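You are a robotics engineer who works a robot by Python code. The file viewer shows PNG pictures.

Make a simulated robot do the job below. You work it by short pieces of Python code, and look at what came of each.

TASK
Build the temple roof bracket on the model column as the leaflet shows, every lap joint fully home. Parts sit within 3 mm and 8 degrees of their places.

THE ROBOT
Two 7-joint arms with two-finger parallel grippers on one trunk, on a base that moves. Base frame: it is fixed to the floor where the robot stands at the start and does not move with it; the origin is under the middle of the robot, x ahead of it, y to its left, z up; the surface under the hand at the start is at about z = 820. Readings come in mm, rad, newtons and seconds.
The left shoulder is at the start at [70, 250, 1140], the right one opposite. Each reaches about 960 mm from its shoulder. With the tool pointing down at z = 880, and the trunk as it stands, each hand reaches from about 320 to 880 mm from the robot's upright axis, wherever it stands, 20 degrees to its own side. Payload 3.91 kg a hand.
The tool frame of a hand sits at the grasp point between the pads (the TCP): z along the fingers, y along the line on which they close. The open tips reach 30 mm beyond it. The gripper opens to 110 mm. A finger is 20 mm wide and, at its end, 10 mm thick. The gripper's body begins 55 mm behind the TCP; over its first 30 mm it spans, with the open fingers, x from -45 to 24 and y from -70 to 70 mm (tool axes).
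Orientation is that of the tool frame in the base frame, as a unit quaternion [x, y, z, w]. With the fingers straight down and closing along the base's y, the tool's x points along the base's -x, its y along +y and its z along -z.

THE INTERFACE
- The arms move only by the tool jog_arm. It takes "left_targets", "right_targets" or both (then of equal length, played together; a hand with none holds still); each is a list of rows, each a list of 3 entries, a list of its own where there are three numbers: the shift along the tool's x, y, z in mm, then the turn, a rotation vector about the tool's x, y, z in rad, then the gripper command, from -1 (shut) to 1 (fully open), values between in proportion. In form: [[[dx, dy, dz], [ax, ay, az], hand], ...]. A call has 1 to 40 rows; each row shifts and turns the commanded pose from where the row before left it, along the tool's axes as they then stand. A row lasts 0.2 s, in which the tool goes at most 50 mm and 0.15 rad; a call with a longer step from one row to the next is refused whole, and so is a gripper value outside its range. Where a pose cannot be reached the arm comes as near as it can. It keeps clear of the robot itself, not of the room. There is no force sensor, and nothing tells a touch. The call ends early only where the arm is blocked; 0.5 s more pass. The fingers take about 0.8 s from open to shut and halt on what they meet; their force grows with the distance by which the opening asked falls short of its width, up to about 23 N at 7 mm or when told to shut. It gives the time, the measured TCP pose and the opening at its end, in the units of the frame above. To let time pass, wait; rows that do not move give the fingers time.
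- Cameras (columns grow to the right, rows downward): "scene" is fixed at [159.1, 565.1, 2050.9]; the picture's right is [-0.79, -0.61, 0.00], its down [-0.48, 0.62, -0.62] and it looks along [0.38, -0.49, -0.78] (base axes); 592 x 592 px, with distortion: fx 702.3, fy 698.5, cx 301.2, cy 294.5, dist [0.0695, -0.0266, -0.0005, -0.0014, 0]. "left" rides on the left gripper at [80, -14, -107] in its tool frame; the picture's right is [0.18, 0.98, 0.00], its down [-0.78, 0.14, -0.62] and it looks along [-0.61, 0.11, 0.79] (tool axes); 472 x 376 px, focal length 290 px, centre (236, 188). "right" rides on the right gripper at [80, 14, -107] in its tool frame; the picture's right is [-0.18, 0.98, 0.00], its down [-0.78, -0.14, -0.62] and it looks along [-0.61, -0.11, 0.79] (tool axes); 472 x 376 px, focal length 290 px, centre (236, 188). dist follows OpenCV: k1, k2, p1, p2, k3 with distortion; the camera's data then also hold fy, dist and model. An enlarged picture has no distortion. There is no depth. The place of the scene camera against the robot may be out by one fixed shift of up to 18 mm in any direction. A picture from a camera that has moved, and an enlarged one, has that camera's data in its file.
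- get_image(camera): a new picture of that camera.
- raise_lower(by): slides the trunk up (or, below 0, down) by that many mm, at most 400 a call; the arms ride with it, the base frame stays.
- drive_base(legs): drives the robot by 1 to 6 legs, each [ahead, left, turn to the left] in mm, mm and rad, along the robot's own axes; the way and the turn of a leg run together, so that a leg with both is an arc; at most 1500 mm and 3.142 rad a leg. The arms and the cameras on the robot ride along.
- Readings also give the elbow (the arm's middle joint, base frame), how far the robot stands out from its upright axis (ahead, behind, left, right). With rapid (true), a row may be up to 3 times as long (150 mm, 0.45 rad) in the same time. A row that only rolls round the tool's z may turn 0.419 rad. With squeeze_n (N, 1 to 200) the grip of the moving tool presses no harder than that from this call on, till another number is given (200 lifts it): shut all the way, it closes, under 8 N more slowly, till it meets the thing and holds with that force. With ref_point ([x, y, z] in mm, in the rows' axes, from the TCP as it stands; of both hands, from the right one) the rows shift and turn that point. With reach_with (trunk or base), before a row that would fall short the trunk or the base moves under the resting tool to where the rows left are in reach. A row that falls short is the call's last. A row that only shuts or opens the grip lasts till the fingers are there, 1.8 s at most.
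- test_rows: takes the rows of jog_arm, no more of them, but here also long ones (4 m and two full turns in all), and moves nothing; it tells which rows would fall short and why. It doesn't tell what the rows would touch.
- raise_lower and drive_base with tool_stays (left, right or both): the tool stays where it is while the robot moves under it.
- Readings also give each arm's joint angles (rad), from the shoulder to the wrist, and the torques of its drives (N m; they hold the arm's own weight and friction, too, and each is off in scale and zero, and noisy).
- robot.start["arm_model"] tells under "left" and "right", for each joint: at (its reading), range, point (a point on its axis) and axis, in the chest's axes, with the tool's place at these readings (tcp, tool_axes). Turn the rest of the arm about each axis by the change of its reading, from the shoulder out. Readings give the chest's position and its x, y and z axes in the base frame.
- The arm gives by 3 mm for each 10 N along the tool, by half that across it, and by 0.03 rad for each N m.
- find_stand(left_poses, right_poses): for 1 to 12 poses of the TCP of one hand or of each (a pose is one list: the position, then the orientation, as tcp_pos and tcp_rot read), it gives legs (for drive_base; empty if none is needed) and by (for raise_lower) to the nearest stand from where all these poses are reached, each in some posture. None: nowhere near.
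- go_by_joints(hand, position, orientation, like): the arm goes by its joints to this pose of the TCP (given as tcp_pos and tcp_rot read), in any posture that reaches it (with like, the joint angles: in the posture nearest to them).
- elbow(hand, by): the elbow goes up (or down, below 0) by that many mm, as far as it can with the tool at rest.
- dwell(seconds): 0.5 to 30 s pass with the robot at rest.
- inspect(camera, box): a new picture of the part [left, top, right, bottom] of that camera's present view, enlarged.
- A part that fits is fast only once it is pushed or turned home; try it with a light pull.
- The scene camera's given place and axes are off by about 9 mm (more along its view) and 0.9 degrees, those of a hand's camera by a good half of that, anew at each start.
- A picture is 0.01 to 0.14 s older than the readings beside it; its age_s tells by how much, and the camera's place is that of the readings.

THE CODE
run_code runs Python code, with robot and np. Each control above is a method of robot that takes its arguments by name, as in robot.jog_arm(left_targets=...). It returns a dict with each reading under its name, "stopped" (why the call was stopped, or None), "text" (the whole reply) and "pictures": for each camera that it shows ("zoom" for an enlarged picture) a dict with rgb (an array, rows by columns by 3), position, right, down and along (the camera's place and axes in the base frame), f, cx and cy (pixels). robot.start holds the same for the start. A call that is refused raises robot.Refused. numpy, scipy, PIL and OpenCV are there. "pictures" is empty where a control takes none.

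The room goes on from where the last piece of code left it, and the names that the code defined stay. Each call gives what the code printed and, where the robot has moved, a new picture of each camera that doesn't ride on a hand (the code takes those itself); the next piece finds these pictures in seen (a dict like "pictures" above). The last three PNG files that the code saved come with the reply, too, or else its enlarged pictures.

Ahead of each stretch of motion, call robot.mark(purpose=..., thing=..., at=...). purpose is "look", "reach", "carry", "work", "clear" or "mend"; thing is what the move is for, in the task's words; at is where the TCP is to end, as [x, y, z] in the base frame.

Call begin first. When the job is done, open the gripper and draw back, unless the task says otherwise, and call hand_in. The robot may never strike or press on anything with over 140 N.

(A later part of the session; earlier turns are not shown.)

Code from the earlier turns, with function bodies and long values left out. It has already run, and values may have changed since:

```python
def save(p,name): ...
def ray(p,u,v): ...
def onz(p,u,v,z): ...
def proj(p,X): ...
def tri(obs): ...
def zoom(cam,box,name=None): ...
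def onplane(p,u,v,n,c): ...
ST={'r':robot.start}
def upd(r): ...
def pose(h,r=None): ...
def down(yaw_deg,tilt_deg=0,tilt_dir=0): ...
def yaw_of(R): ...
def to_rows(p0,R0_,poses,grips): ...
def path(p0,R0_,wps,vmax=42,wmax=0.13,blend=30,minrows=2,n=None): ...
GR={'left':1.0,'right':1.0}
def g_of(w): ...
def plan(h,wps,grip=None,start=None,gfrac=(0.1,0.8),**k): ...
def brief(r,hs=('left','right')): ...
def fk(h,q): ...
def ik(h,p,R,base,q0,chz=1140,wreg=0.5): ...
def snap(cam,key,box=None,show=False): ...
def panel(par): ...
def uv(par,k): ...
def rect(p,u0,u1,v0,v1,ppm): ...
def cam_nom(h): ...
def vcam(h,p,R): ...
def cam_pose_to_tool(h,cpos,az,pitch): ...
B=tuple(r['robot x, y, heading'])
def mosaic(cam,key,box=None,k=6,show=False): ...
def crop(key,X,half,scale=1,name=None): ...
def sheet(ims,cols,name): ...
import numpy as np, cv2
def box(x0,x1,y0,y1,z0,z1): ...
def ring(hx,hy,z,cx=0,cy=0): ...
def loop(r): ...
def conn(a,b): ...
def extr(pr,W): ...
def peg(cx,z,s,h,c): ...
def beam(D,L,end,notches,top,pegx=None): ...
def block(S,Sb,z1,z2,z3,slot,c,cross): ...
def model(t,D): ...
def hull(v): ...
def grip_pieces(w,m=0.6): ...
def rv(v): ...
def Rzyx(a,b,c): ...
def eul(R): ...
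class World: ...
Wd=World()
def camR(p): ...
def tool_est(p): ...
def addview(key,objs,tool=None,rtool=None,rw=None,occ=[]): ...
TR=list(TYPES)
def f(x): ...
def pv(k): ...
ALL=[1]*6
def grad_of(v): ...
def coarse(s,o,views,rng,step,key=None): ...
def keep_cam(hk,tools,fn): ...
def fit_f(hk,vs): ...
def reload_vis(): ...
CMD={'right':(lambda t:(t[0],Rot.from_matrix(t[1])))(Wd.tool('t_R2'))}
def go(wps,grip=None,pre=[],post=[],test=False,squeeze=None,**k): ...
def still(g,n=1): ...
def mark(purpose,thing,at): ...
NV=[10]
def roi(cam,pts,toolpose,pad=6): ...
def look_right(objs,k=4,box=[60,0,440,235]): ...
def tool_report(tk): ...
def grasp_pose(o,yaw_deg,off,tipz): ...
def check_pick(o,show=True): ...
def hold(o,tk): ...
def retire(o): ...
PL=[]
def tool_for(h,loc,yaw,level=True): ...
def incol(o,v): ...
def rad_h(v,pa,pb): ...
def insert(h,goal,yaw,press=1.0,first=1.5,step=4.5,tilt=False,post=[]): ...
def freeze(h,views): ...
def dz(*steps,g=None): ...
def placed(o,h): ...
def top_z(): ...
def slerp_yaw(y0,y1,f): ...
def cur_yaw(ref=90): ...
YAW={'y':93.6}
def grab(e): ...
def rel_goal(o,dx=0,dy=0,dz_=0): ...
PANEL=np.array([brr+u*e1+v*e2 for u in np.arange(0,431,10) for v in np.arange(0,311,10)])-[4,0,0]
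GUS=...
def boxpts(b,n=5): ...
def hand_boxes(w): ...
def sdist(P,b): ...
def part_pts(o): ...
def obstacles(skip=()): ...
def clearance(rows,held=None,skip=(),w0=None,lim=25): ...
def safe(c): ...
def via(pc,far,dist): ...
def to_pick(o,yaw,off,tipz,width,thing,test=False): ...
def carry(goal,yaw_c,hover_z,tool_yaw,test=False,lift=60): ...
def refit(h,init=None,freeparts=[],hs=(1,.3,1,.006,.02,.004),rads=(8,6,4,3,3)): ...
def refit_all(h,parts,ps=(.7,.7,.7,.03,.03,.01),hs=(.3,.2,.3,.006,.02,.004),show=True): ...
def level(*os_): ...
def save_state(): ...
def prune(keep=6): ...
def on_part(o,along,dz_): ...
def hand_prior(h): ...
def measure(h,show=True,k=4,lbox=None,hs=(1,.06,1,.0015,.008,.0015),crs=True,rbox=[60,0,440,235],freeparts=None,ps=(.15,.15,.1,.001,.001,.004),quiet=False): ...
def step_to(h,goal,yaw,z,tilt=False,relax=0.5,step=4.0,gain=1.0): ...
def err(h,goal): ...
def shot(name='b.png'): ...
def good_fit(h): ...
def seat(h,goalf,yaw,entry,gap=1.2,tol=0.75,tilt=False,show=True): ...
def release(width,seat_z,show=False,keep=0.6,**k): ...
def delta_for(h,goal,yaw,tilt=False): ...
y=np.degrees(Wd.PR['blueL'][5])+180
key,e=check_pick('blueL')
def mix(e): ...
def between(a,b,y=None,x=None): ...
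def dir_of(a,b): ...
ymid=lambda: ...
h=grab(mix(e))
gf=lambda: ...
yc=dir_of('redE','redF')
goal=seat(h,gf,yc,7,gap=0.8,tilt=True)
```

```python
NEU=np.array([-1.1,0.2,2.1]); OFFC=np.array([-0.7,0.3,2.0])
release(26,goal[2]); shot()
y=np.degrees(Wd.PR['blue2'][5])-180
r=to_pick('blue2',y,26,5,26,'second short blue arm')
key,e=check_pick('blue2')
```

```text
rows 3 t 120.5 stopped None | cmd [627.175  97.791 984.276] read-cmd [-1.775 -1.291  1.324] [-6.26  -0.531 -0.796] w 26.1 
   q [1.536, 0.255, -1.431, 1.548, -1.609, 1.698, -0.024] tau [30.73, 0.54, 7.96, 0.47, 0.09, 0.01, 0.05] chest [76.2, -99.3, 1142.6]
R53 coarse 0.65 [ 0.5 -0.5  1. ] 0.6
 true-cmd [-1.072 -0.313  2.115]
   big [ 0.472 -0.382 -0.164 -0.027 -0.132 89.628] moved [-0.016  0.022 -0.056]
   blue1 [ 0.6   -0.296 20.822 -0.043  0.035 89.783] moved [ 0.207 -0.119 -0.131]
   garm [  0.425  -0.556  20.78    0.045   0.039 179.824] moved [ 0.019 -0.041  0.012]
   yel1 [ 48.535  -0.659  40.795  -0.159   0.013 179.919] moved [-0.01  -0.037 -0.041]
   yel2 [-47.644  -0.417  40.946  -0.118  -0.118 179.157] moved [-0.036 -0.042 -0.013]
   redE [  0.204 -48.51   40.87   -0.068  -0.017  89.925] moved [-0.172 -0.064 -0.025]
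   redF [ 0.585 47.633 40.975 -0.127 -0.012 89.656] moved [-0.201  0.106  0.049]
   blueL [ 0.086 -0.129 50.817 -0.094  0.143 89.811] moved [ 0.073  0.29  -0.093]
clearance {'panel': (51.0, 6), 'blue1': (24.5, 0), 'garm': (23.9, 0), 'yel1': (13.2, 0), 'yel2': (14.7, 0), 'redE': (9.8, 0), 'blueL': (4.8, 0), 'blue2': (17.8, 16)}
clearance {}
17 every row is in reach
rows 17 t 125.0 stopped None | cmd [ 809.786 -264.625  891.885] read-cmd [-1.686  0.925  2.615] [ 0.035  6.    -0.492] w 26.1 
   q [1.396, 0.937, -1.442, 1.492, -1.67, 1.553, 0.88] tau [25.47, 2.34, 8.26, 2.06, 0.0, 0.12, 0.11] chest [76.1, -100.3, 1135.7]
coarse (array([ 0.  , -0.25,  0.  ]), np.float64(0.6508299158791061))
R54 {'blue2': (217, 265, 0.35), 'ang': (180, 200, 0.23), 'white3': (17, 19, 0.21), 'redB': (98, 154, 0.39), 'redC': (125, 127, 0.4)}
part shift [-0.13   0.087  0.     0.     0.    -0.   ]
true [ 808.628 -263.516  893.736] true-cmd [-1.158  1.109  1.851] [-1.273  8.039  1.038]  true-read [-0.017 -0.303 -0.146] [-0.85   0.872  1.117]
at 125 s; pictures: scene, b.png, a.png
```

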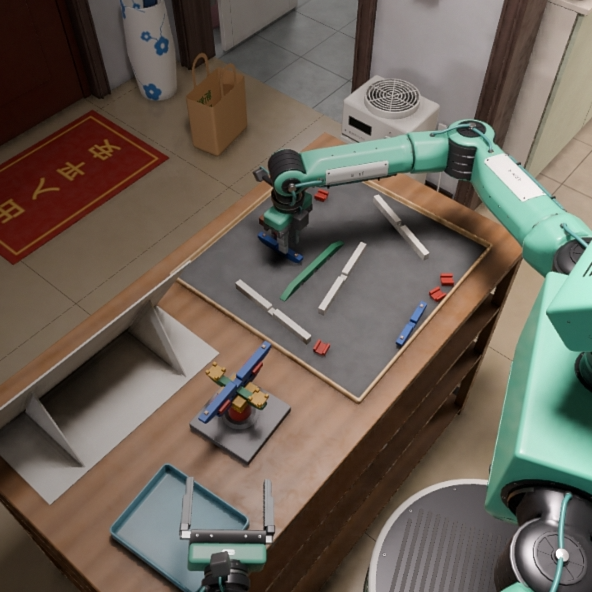

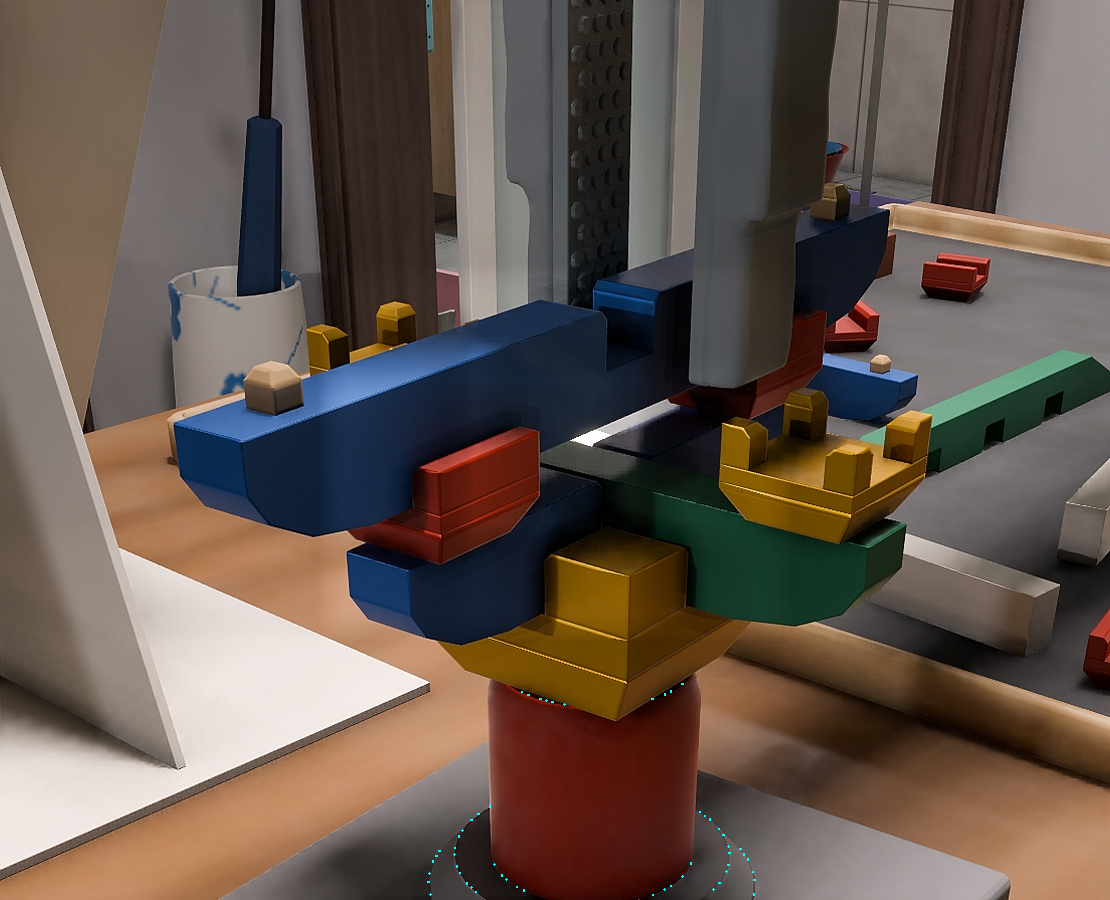

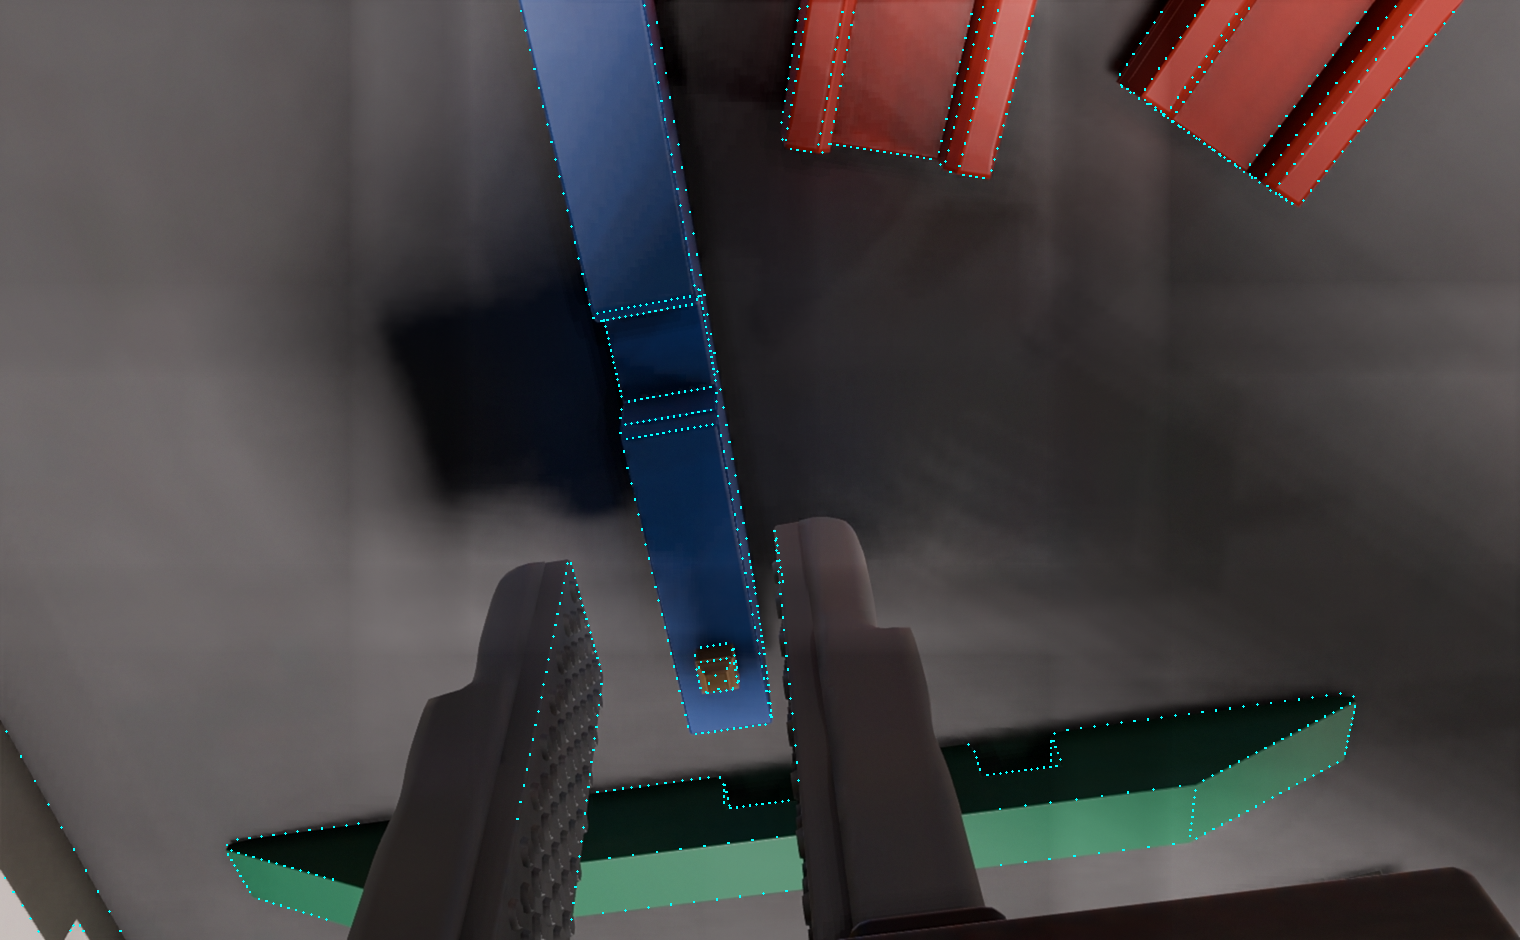

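```python
ST['pick']=ST['pick'][:3]+(8.5,)+ST['pick'][4:]
h=grab(mix(e))
gf=lambda:Wd.PR['yel1'][:3]+[-0.1,0.1,10]; yc=89.85
r=carry(gf(),yc,gf()[2]+7+3.5,93.6)
measure(h); goal=seat(h,gf,yc,7,gap=0.9,tilt=True)
```

```text
rows 4 t 126.5 stopped None | cmd [ 809.677 -265.392  863.09 ] read-cmd [-0.077  1.492  2.41 ] [0.038 6.    2.514] w 12.9 
   q [1.356, 0.927, -1.452, 1.473, -1.691, 1.506, 0.871] tau [26.55, 3.02, 8.05, 1.34, 0.03, 0.07, 0.12] chest [76.1, -100.3, 1135.7]
clearance {'redC': (12.8, 0), 'panel': (45.3, 12)}
17 every row is in reach
rows 17 t 131.0 stopped None | cmd [675.33   92.413 998.165] read-cmd [-1.13   0.087  2.635] [-2.913  2.744  0.96 ] w 12.9 
   q [1.571, 0.255, -1.428, 1.412, -1.595, 1.712, -0.157] tau [31.13, 0.91, 8.18, 0.64, 0.08, 0.01, 0.11] chest [77.6, -98.3, 1138.5]
coarse hand [-1.2 -0.6  0. ] 0.59
R55 coarse 0.65 [ 0.25 -0.25  0.5 ] 0.63
 R col 44/52 0.52 plate 26/34 0.72 big 185/200 0.31 blue1 53/62 0.74 garm 40/71 0.56 yel1 76/127 0.49 yel2 97/134 0.44 redE 17/29 0.72 redF 22/56 1.73 blueL 156/197 0.56 blue2_h 215/248 0.45
 L col 40/45 0.48 plate 36/36 0.62 big 111/121 0.30 blue1 85/93 0.71 garm 53/65 0.59 yel1 27/29 0.35 yel2 173/188 0.48 redE 66/71 0.29 redF 92/101 0.37 blueL 197/262 0.63 blue2_h 163/201 0.60
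 true-cmd [-0.883  0.87   3.104]
 in hand [ 24.881  -0.164 -38.862] [-0.106  0.105 -0.219] 
 HELD IN COLUMN FRAME [48.306 -1.207 61.967  0.099  0.266 89.639]
err [  0.118   0.659 -11.18 ]
rows 4 t 132.1 stopped None | cmd [675.482  93.313 988.237] read-cmd [-0.782  1.487  1.263] [-2.913  2.744  0.96 ] w 12.9 
   q [1.557, 0.253, -1.436, 1.412, -1.606, 1.698, -0.157] tau [31.24, -0.17, 7.73, 0.31, 0.03, 0.03, 0.1] chest [77.7, -98.2, 1138.5]
R56 coarse 0.64 [ 0.25 -1.75  1.  ] 0.61
 R col 49/62 0.59 plate 19/27 0.96 big 192/207 0.27 blue1 45/64 0.54 garm 40/75 0.62 yel1 113/160 0.40 yel2 86/105 0.63 redE 16/26 0.72 redF 35/64 0.43 blueL 156/204 0.53 blue2_h 211/241 0.42
 L col 42/44 0.48 plate 36/36 0.75 big 116/126 0.30 blue1 83/93 0.59 garm 51/65 0.77 yel1 3/3 0.05 yel2 164/188 0.56 redE 67/72 0.35 redF 92/101 0.32 blueL 202/262 0.66 blue2_h 147/163 0.56
 true-cmd [-0.794  0.348  1.795]
 in hand [ 24.921  -0.142 -38.823] [-0.093  0.02  -0.215] 
 HELD IN COLUMN FRAME [48.577 -0.82  50.759  0.076  0.203 89.631]
FINAL err [-0.156  0.344  0.004]
at 132 s; pictures: scene, a.png, b.png
```

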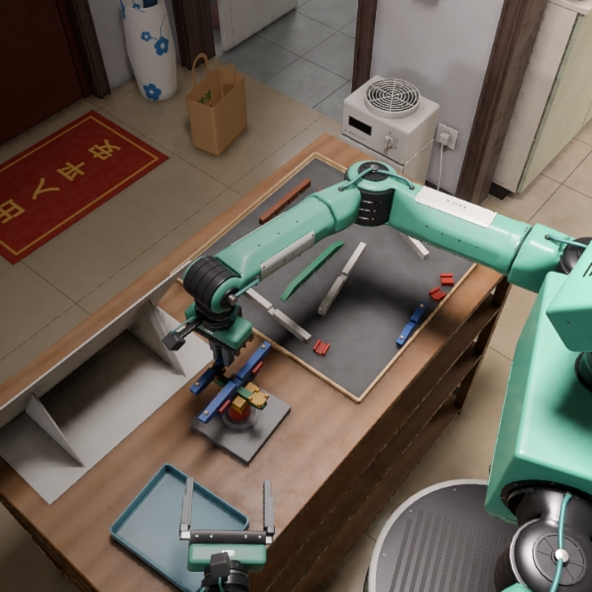

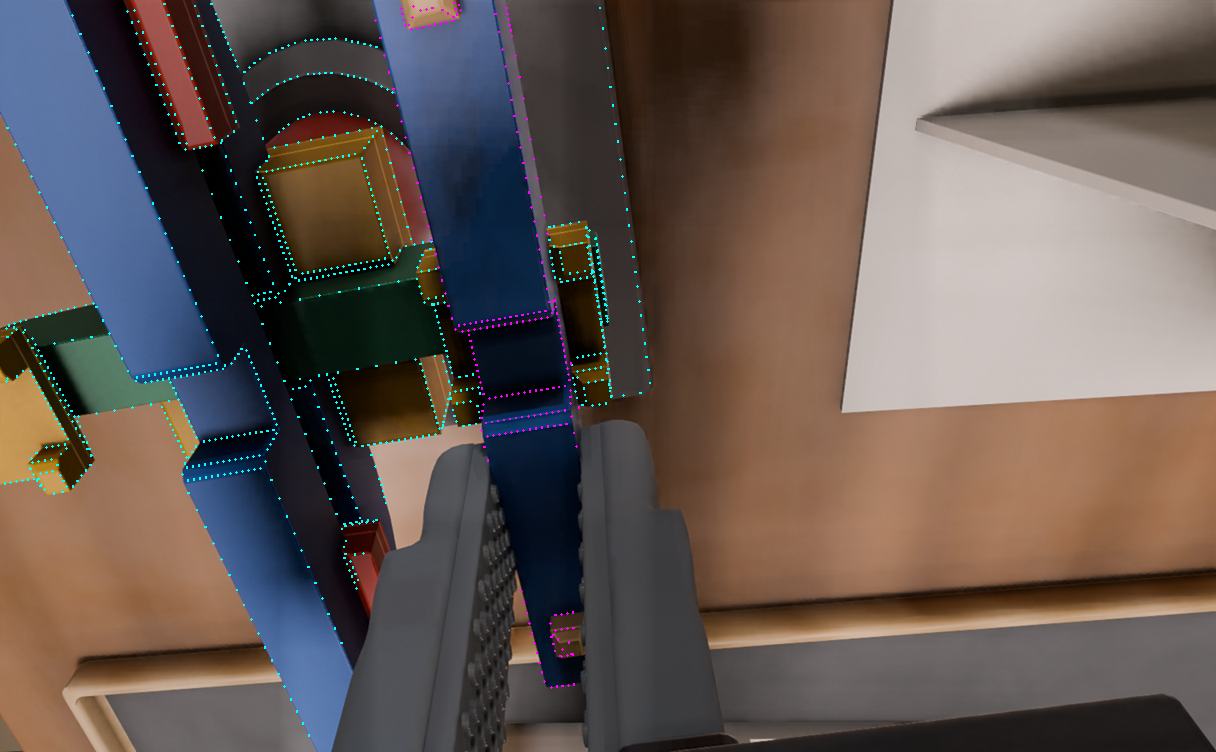

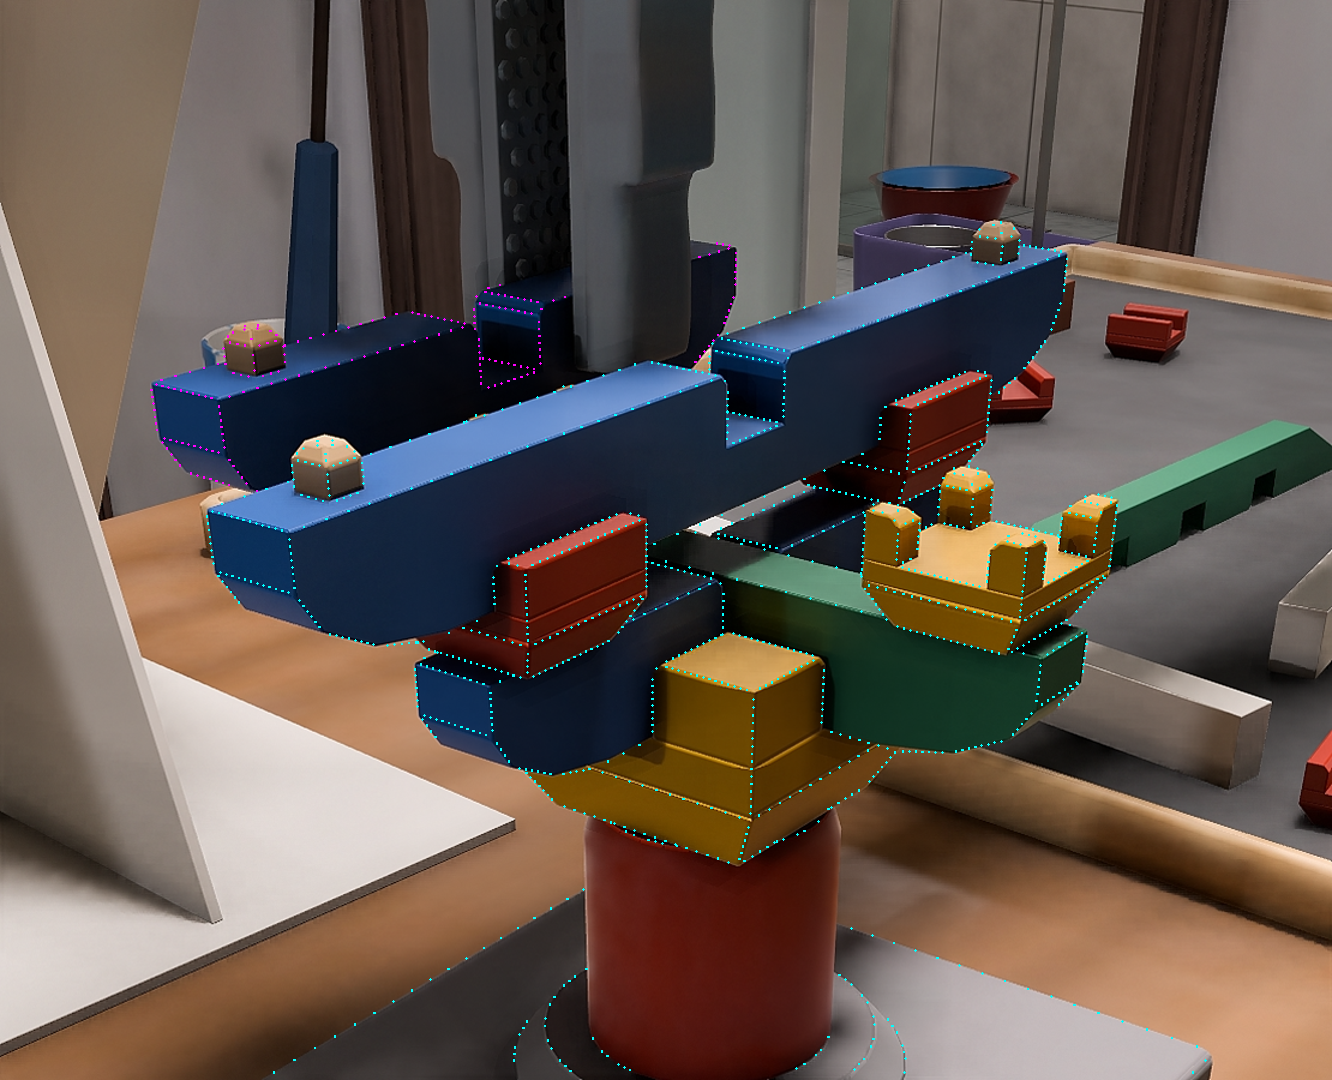

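```python
release(25,goal[2]); shot()
fl=Wd.PR['floor'][0]
print('rim foot',[Wd.back(Wd.views['R48'],u,v,fl+0.5) for u,v in [(182,120),(425,700)]],[Wd.back(Wd.views['R43'],u,v,fl+0.5) for u,v in [(65,645),(235,938)]])
for z in (836,838,840):
    print(z,'outer top R48',[Wd.back(Wd.views['R48'],u,v,z)[:2] for u,v in [(22,0),(400,790)]],'L6 inner silhouette',[Wd.back(Wd.views['L6'],u,v,z)[:2] for u,v in [(1490,722),(1700,420)]])
for k in ('blue3','redG','redH','redD','redB','redC','redA'): print(k,Wd.PR[k][:2],np.degrees(Wd.PR[k][5]))
a=Wd.draw('L6',crop=(1400,250,1830,820),scale=2.2,objs=['blue3']); a.save('a.png')
```

```text
rows 1 t 132.7 stopped None | cmd [675.482  93.313 988.237] read-cmd [-2.482  0.687  0.363] [-4.369  4.115  0.96 ] w 24.9 
   q [1.557, 0.255, -1.436, 1.414, -1.606, 1.7, -0.157] tau [31.63, 0.82, 7.92, 0.79, 0.07, 0.03, 0.08] chest [77.6, -98.2, 1138.5]
R57 coarse 0.65 [ 1.  -1.5  1. ] 0.61
 true-cmd [-0.994  0.076  1.565]
   big [ 0.338 -0.206 -0.03  -0.046 -0.079 89.616] moved [-0.083  0.135  0.011]
   blue1 [ 0.31  -0.122 20.791  0.104 -0.053 89.741] moved [-0.123  0.088  0.036]
   garm [  0.464  -0.375  20.763   0.038   0.047 179.839] moved [0.018 0.071 0.049]
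   yel1 [ 48.406  -0.485  40.719  -0.126   0.044 179.648] moved [-0.115  0.091 -0.044]
   yel2 [-47.797  -0.239  41.058  -0.106  -0.112 179.255] moved [-0.08   0.1    0.151]
   redE [  0.193 -48.441  40.923  -0.008  -0.003  89.866] moved [ 0.027 -0.001 -0.009]
   redF [ 0.372 47.618 41.017 -0.091 -0.003 90.002] moved [-0.099  0.031  0.043]
   blueL [ 0.005  0.123 50.742 -0.133  0.051 89.783] moved [-0.06   0.114  0.039]
   blue2 [48.591 -0.431 50.778  0.002  0.149 89.618] moved [0.014 0.389 0.015]
rim foot [array([ 466.991, -422.991,  826.685]), array([ 465.752, -520.677,  826.685])] [array([ 466.991, -388.008,  826.685]), array([ 466.535, -464.945,  826.685])]
836 outer top R48 [array([ 458.149, -406.395]), array([ 458.048, -533.369])] L6 inner silhouette [array([469.542, -58.572]), array([ 473.43 , -309.727])]
838 outer top R48 [array([ 459.155, -406.42 ]), array([ 459.056, -531.867])] L6 inner silhouette [array([469.073, -54.584]), array([ 472.924, -303.397])]
840 outer top R48 [array([ 460.162, -406.446]), array([ 460.064, -530.365])] L6 inner silhouette [array([468.603, -50.595]), array([ 472.418, -297.067])]
blue3 [ 482.478 -266.833] -83.0919486359776
redG [ 486.055 -419.385] 218.0035019793977
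redH [ 481.015 -370.648] 252.38414409572582
redD [ 595.974 -103.415] -79.33243995175658
redB [ 857.229 -346.874] -39.16239035566248
redC [ 866.019 -302.253] -18.448685441485306
redA [ 864.159 -462.237] 191.36050978188575
at 133 s; pictures: scene, b.png, a.png
```

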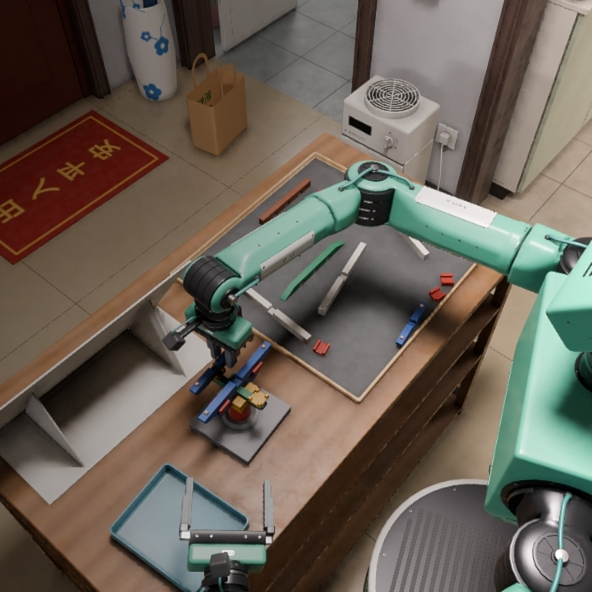

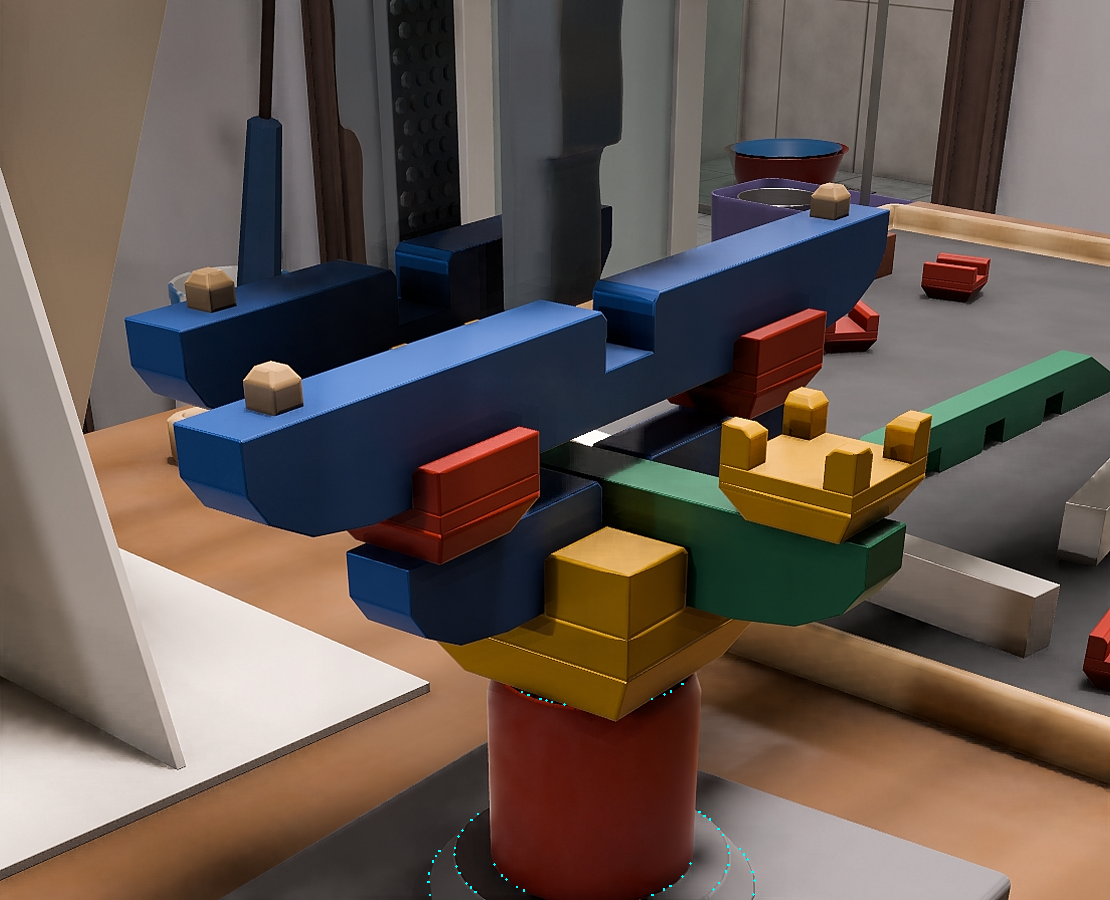

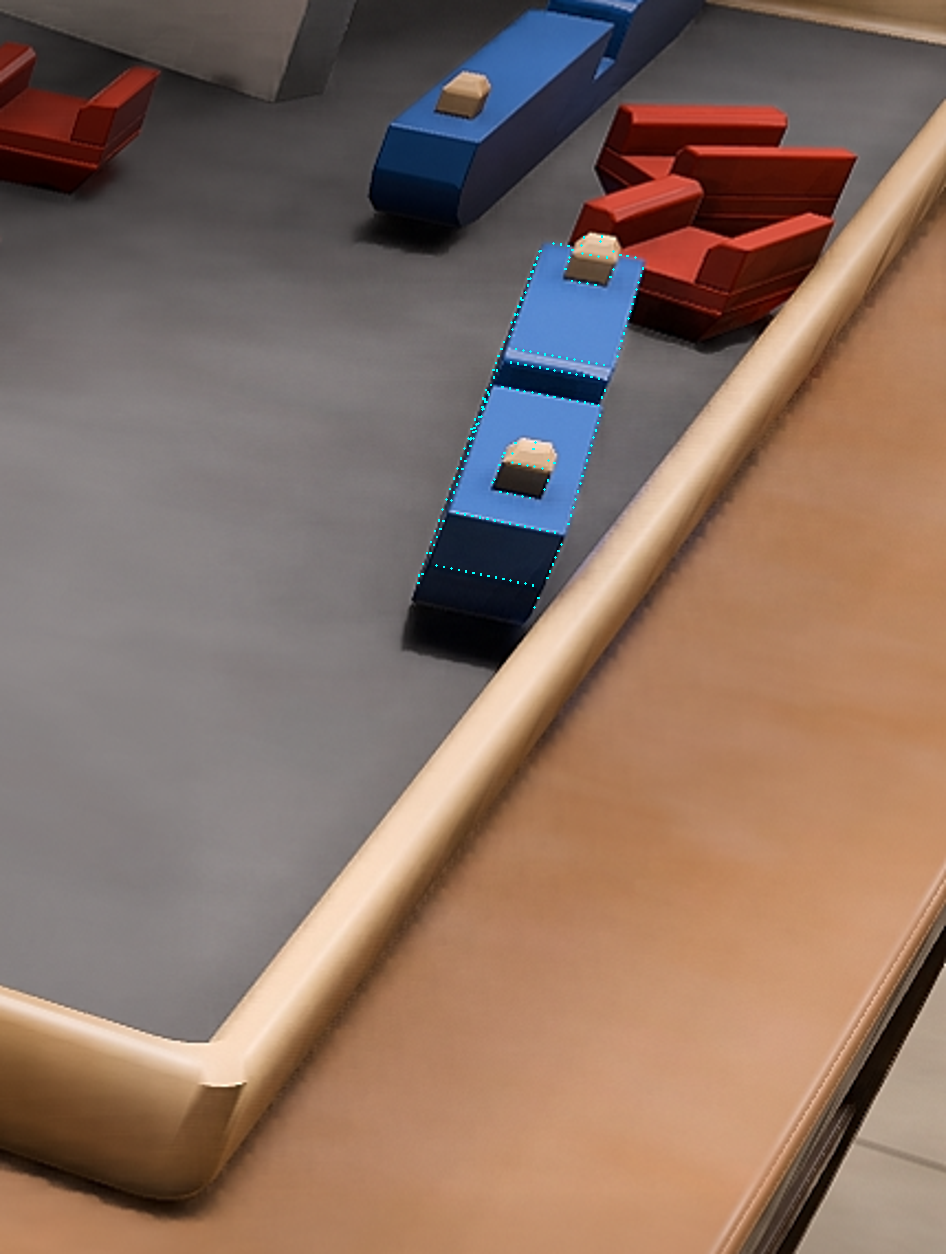

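```python
def obstacles(skip=()):
    lp,lR=pose('left'); LH=lR.apply(np.vstack([boxpts(b,12) for b in hand_boxes(110)]))+lp
    ob={'panel':np.vstack([PANEL,GUS]),'left hand':LH}
    for o in ['col']+PL+TR:
        if o not in skip: ob[o]=part_pts(o)
    R_=[]
    for d,z in ((0,828),(0,834),(1.5,837),(4,838),(7,836)):
        rim=np.array([[465.6-d,-570-d],[967+d,-575-d],[972+d,-60+d],[469.8-d,-55+d]])
        R_+=[np.c_[np.linspace(rim[i],rim[(i+1)%4],200),np.full(200,z)] for i in range(4)]
    ob['rim']=np.vstack(R_); return ob
y=np.degrees(Wd.PR['blue3'][5])+180
OFF=np.array([-0.3,0.5,1.3])
r=to_pick('blue3',y,20,13.9,25,'third short blue arm')
key,e=check_pick('blue3')
```

```text
clearance {'panel': (50.9, 0), 'yel1': (11.1, 0), 'redE': (17.2, 0), 'blueL': (19.9, 0), 'blue2': (4.7, 0), 'rim': (24.9, 14), 'blue3': (17.5, 14)}
clearance {'rim': (1.8, 4)}
15 right hand would fall short: row 14 (row 14: joint 4 at its end (1 is at the shoulder); short by 22.0 mm and 0.0 rad; another posture of the arm reaches the last pose; with reach_with the robot looks for a place from which the rows are in reach)
Traceback (most recent call last):
  File "code65", line 13, in <module>
    r=to_pick('blue3',y,20,13.9,25,'third short blue arm')
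  File "code43", line 55, in to_pick
    safe(c); t=robot.test_rows(right_targets=rows+to_rows(hov,gR,[(gp-OFF,gR)],[g_of(width)]))['text']; print(len(rows),t); assert t.startswith('every row')
                                                                                                                                   ~~~~~~~~~~~~^^^^^^^^^^^^^
AssertionError
at 133 s; pictures: scene
```

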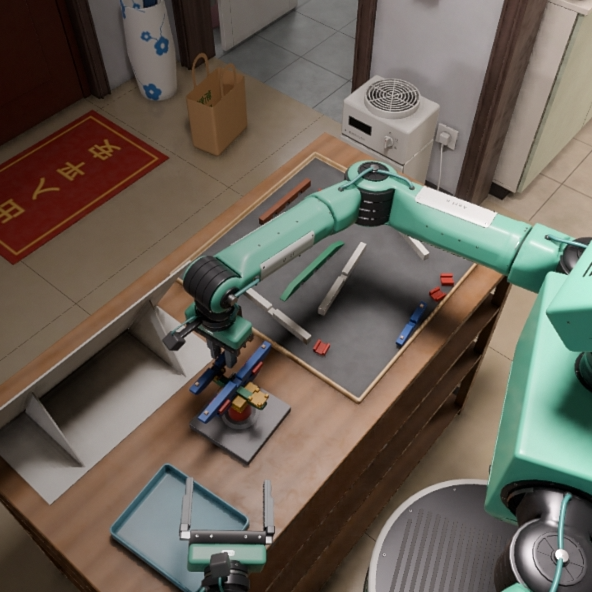

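```python
qr=np.array(ST['r']['right_joint angles']); ql=np.array(ST['r']['left_joint angles'])
tg=dict(blue3=((485,-287,870),97),blue3up=((487,-280,935),97),blue3up2=((520,-200,1010),97),redH=((481,-371,868),72),redHup=((485,-365,930),72),brown=((921,-420,861),88),brownup=((921,-420,930),88),redA=((864,-462,860),11),col=((620,200,1010),93),ang=((648,118,990),183))
for dzz in (0,80,110,140,170):
    out=[]
    for k,(p,yw) in tg.items():
        q,e_=ik('right',p,down(yw),B,np.array([1.3,1.2,-1.45,2.0,-1.7,1.5,-0.6]),chz=1138+dzz,wreg=0.3); out.append('%s %.2f/%.0f'%(k,q[3],e_))
    print(dzz,out); print('   left',ik('left',*pose('left'),B,ql,chz=1138+dzz))
```

```text
0 ['blue3 2.48/5', 'blue3up 2.48/11', 'blue3up2 2.36/0', 'redH 2.48/5', 'redHup 2.48/11', 'brown 0.86/0', 'brownup 0.89/0', 'redA 1.14/0', 'col 1.20/0', 'ang 1.41/0']
   left (array([ 1.556,  1.326, -2.023,  2.023,  0.492,  0.611, -2.545]), np.float64(3.692988487085771e-05))
80 ['blue3 2.41/0', 'blue3up 2.48/0', 'blue3up2 2.38/0', 'redH 2.41/0', 'redHup 2.48/0', 'brown 0.75/0', 'brownup 0.85/0', 'redA 1.06/0', 'col 1.22/0', 'ang 1.41/0']
   left (array([ 1.366,  1.24 , -2.017,  1.909,  0.582,  0.704, -2.757]), np.float64(0.0009263037935277759))
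110 ['blue3 2.37/0', 'blue3up 2.45/0', 'blue3up2 2.37/0', 'redH 2.36/0', 'redHup 2.45/0', 'brown 0.68/0', 'brownup 0.81/0', 'redA 1.01/0', 'col 1.21/0', 'ang 1.40/0']
   left (array([ 1.298,  1.203, -2.011,  1.856,  0.604,  0.742, -2.817]), np.float64(0.0011455495880230405))
140 ['blue3 2.31/0', 'blue3up 2.41/0', 'blue3up2 2.35/0', 'redH 2.31/0', 'redHup 2.41/0', 'brown 0.60/0', 'brownup 0.76/0', 'redA 0.96/0', 'col 1.19/0', 'ang 1.38/0']
   left (array([ 1.232,  1.163, -2.004,  1.797,  0.621,  0.781, -2.867]), np.float64(0.0013238774383281852))
170 ['blue3 2.26/0', 'blue3up 2.37/0', 'blue3up2 2.33/0', 'redH 2.25/0', 'redHup 2.36/0', 'brown 0.48/0', 'brownup 0.71/0', 'redA 0.89/0', 'col 1.17/0', 'ang 1.35/0']
   left (array([ 1.168,  1.12 , -1.995,  1.733,  0.634,  0.821, -2.908]), np.float64(0.0014776927589434151))
at 133 s; pictures: none, as the robot has not moved
```

```python
mark('clear','second short blue arm',CMD['right'][0]+[0,0,120])
r=upd(robot.raise_lower(by=120,tool_stays='left')); brief(r)
p,R=pose('right'); print(p-CMD['right'][0],(R*CMD['right'][1].inv()).as_rotvec()*1000)
snap('left','Lf',show=True);
```

```text
left [487.7 291.9 980.7] yaw -145.91 z-axis [ 0.639 -0.769  0.017] w 110.3 q [1.297, 1.196, -2.028, 1.852, 0.623, 0.752, -2.852] elbow [91.4, 553.6, 1204.8]
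right [ 674.2   93.6 1108.4] yaw 93.49 z-axis [-0.004 -0.004 -1.   ] w 24.9 q [1.56, 0.255, -1.443, 1.414, -1.6, 1.695, -0.155] elbow [616.3, -270.6, 1259.0]
t 135.1 stopped None base [73.7, -101.5, 0.317] chest [77.7, -98.0, 1258.3]
[ -1.282   0.287 120.163] [-4.369  4.115  0.96 ]
at 135 s; pictures: scene, Lf.png
```

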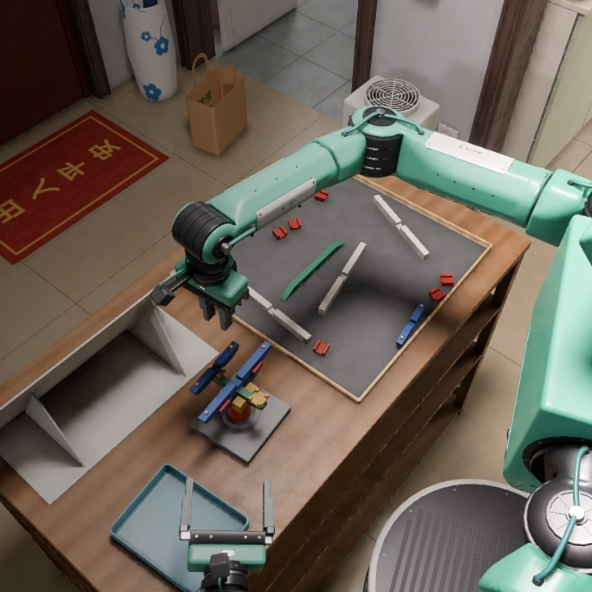

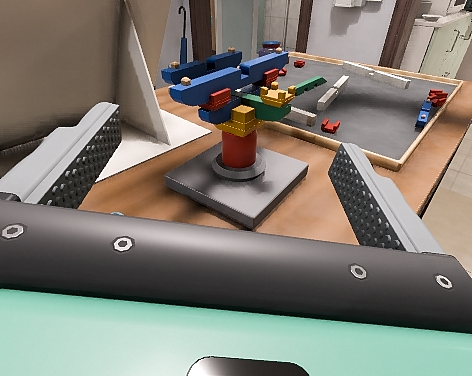

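```python
CMD['right']=(CMD['right'][0]+[0,0,119.7],CMD['right'][1])
def left_only(box=[140,18,455,235],show=True,free_parts=True):
    NV[0]+=1; lk='L%d'%NV[0]; mosaic('left',lk,box,6); addview(lk,['col','plate']+PL+TR); tl='t_'+lk; stat=['col','plate']+TR
    print(Wd.coarse(stat,[lk],{0:3,1:3,2:3,5:0.008},{0:.5,1:.5,2:.25,5:.0008},key=tl))
    Wd.solve([lk],{tl:ALL},{tl:(np.zeros(6),[1.5,1.5,1.5,.003,.003,.003])},rads=(10,7,5,4,3),objs=stat,verbose=False); ST['Llast']=tl; ST['lk']=lk
    Wd.solve([lk],{tl:ALL},{tl:(np.zeros(6),[1.5,1.5,1.5,.003,.003,.003])},rads=(4,3),verbose=True)
    if show: Wd.draw(lk,'b.png',scale=0.9)
left_only()
def to_pick(o,yaw,off,tipz,width,thing,test=False):
    gp,gR=grasp_pose(o,yaw,off,tipz); hov=np.r_[gp[:2],Wd.PR['floor'][0]+37+30]-OFF
    p0,R0_=CMD['right']; y0=cur_yaw(YAW['y']); zc=top_z()+30+22
    up=np.r_[p0[:2],max(zc+8,p0[2]+30)]; w=via(p0[:2],hov[:2],175); u=(hov[:2]-w)/np.linalg.norm(hov[:2]-w)
    f=0.97*np.linalg.norm(w-p0[:2])/(np.linalg.norm(w-p0[:2])+np.linalg.norm(hov[:2]-w))
    wps=([(up,R0_)] if p0[2]<zc else [])+[(np.r_[w,zc+8],slerp_yaw(y0,yaw,f)),(np.r_[hov[:2]-u*12,hov[2]+32],slerp_yaw(y0,yaw,0.98)),(hov,gR)]
    kw=dict(grip=g_of(width),gfrac=(0.25,0.7),blend=24)
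    rows=plan('right',wps,start=CMD['right'],**kw); safe(clearance(rows))
    sv=CMD['right'],GR['right']; CMD['right']=(hov+[*OFF[:2],0],gR); GR['right']=g_of(width)
    try: c=clearance(plan('right',[(gp-[0,0,1],gR)],start=CMD['right'],vmax=8),skip=[o],lim=10)
    finally: CMD['right'],GR['right']=sv
    safe(c); t=robot.test_rows(right_targets=rows+to_rows(hov,gR,[(gp-OFF,gR)],[g_of(width)]))['text']; print(len(rows),t); assert t.startswith('every row')
    if test: return
    mark('reach',thing,gp); r=go(wps,**kw); YAW['y']=yaw; ST['pick']=(o,yaw,off,tipz,thing)
    return r
r=to_pick('blue3',y,20,13.9,25,'third short blue arm')
key,e=check_pick('blue3')
```

```text
(array([ 1.   , -0.5  , -1.25 ,  0.001]), np.float64(0.6296898641015839))
L58 {'col': (93, 121, 0.37), 'plate': (89, 91, 0.63), 'big': (126, 137, 0.36), 'blue1': (82, 93, 0.61), 'garm': (54, 65, 0.71), 'yel1': (2, 2, 1.13), 'yel2': (156, 188, 0.64), 'redE': (65, 71, 0.42), 'redF': (98, 106, 0.37), 'blueL': (195, 262, 0.95), 'blue2': (182, 208, 0.77), 'brown': (8, 8, 0.26), 'blue3': (60, 115, 0.52), 'ang': (75, 78, 0.1), 'white1': (133, 136, 0.5), 'white2': (123, 123, 0.17), 'white3': (51, 51, 0.29), 'redA': (27, 47, 0.22), 'redB': (22, 22, 0.22), 'redD': (77, 78, 0.27), 'redG': (64, 69, 0.21), 'redH': (57, 58, 0.34)}
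clearance {'rim': (24.9, 13), 'blue3': (17.5, 13)}
clearance {'rim': (2.1, 4)}
14 every row is in reach
rows 14 t 139.0 stopped None | cmd [ 485.183 -287.188  891.885] read-cmd [-1.383  1.088  0.815] [-5.815  2.482  3.917] w 24.9 
   q [1.079, 1.276, -1.684, 2.396, -2.114, 1.3, -0.169] tau [12.11, 7.26, 5.06, 4.92, 0.06, -0.03, 0.12] chest [75.4, -100.4, 1259.6]
coarse (array([ 0.5, -1. ,  1. ]), np.float64(0.6216765231686056))
R59 {'blue3': (210, 311, 0.34), 'redH': (80, 94, 0.55)}
part shift [0.026 0.359 0.    0.    0.    0.   ]
true [ 483.757 -286.013  893.927] true-cmd [-1.426  1.175  2.041] [-5.981  1.615  3.745]  true-read [ 0.504 -0.489  1.028] [0.094 0.335 0.143]
at 139 s; pictures: scene, b.png, a.png
```

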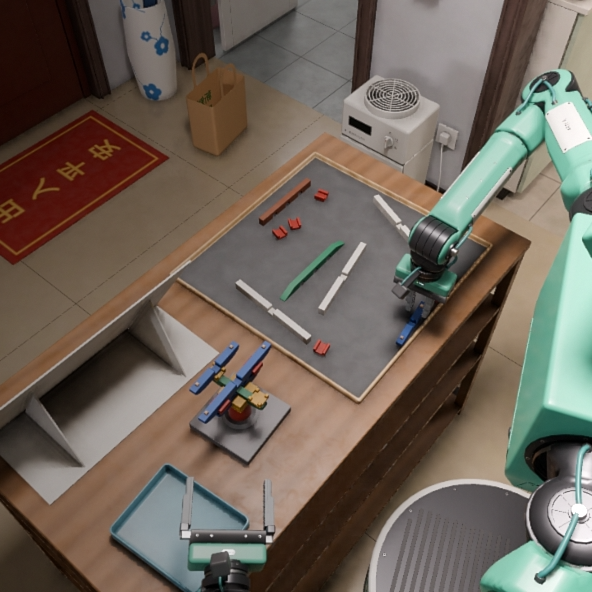

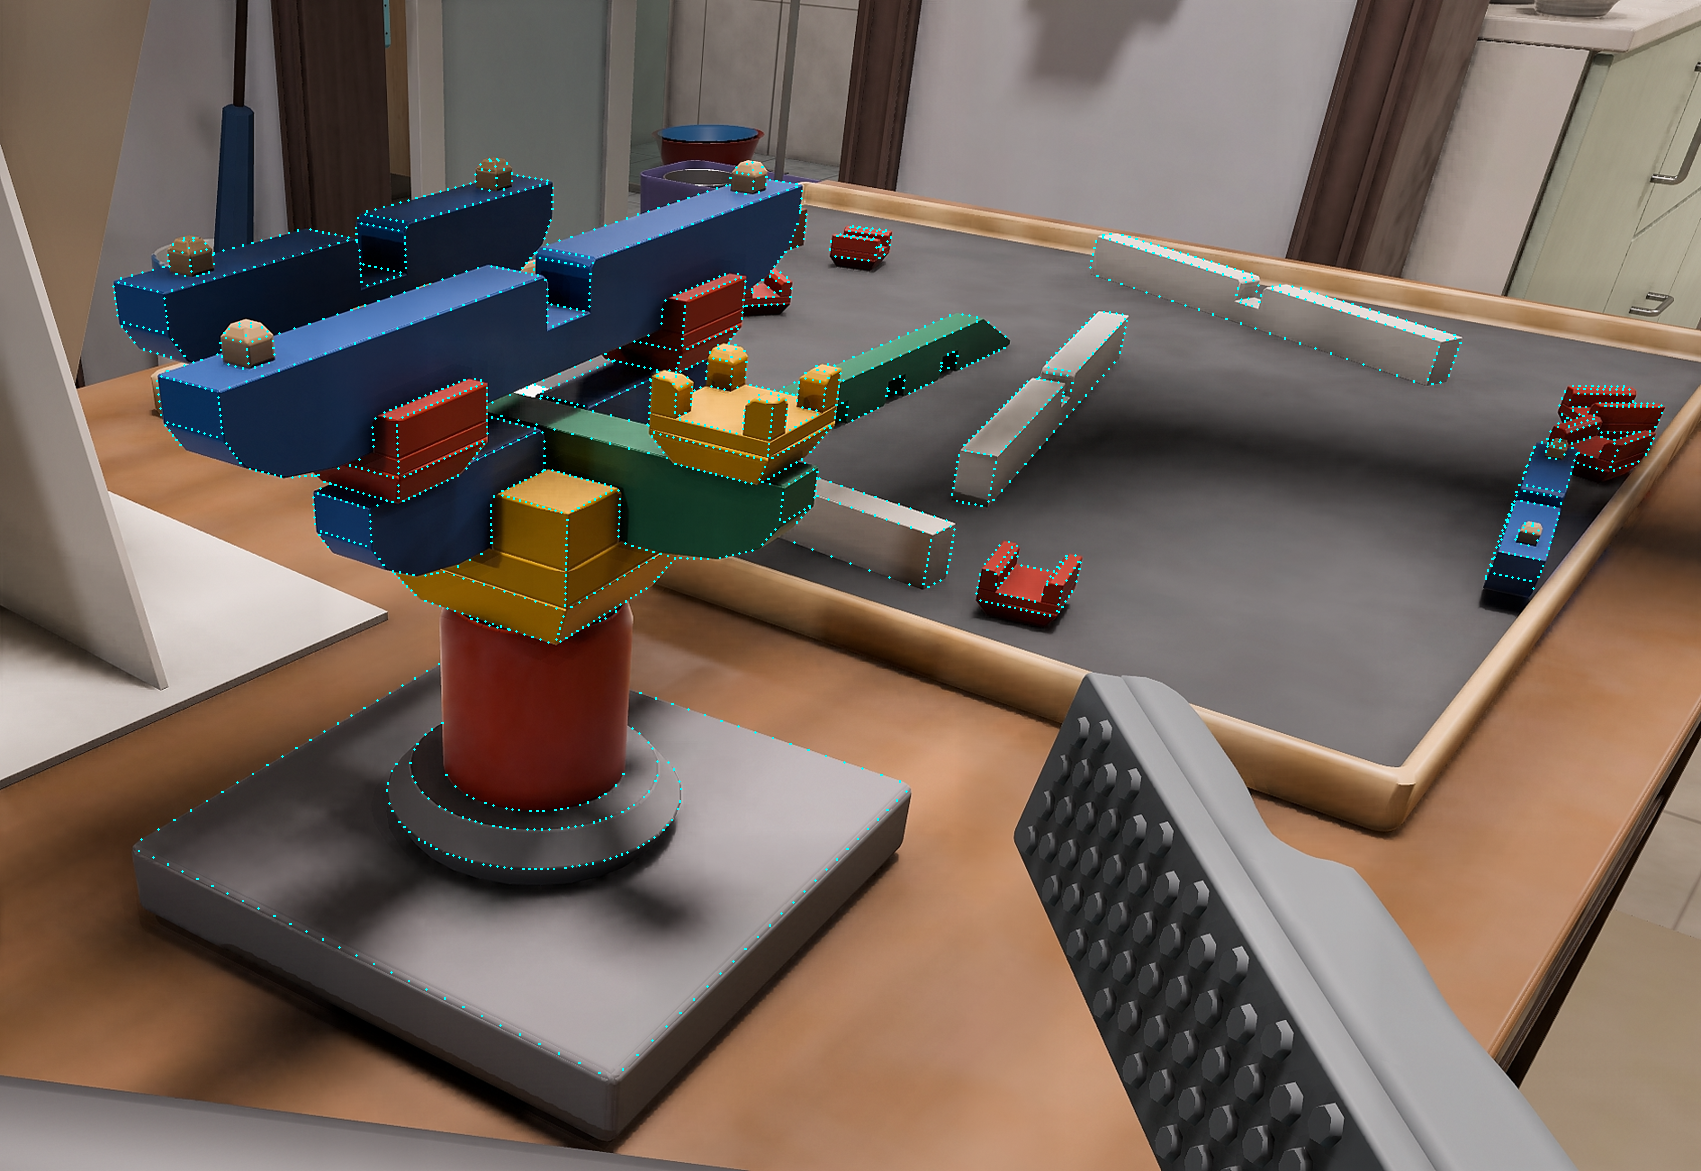

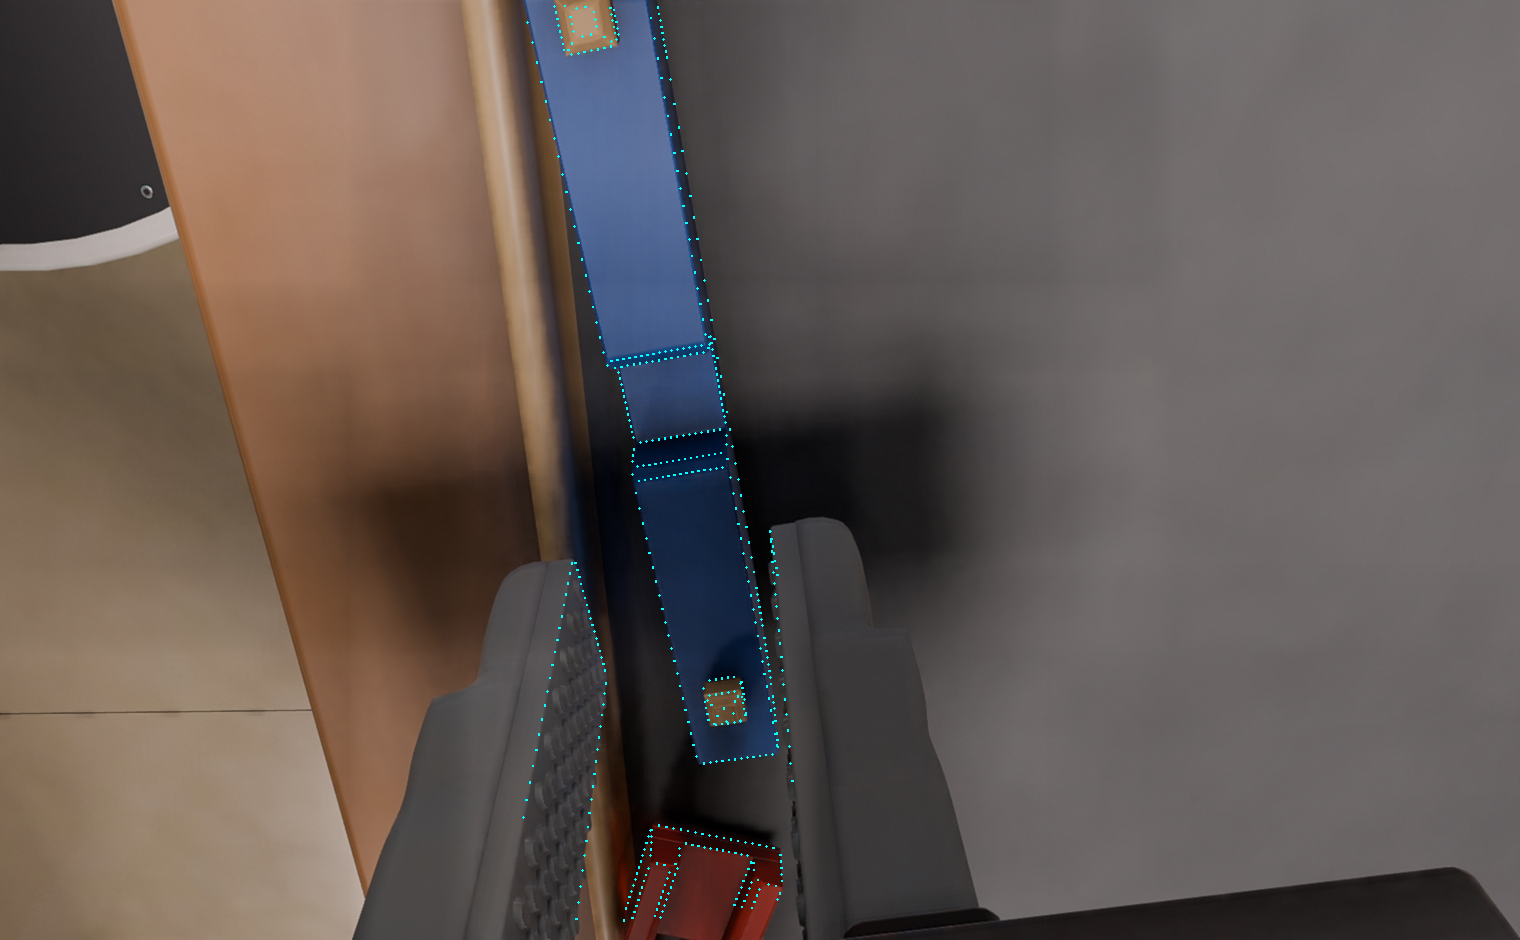

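```python
def plane2d(vk,u,v_):
    o,d=ray(pv(vk),u,v_); return o,d
foot=[Wd.back(Wd.views['R33'],u,v_,fl+0.5) for u,v_ in [(1519,415),(1402,872)]]; print(foot)
for vk,pp in (('L58',[(800/0.9,590/0.9),(1000/0.9,650/0.9)]),):
    im=Wd.views[vk]['rgb'].astype(int)
    for u in (820,950,1100):
        col=im[560:800,u]; j=np.argmax(np.where((col[:,0]-col[:,2]>30)&(col[:,1]>110),1,0)); o,d=plane2d(vk,u,560+j-0.5)
        yc=np.interp(o[0]+d[0]*(-50-o[1])/d[1],[foot[0][0],foot[1][0]],[foot[0][1],foot[1][1]])+4
        t=(yc-o[1])/d[1]; z=o[2]+d[2]*t; el=np.arctan2(-d[2],abs(d[1])); print(u,560+j,'centre y',yc,'top if round',z-4/np.cos(el)+4,'top if flat',o[2]+d[2]*(yc-4-o[1])/d[1])
Wd.draw('L58','b.png',crop=(700,560,1300,850),scale=2,objs=['col']);
```

```text
[array([623.36 , -57.793, 826.685]), array([723.576, -58.564, 826.685])]
820 621 centre y -54.18223891566239 top if round 837.7233203544029 top if flat 836.1993163516172
950 662 centre y -53.84417375322736 top if round 837.8868344568172 top if flat 836.3628048388064
1100 710 centre y -53.7925626538088 top if round 837.7119035686812 top if flat 836.186831416064
at 139 s; pictures: b.png
```

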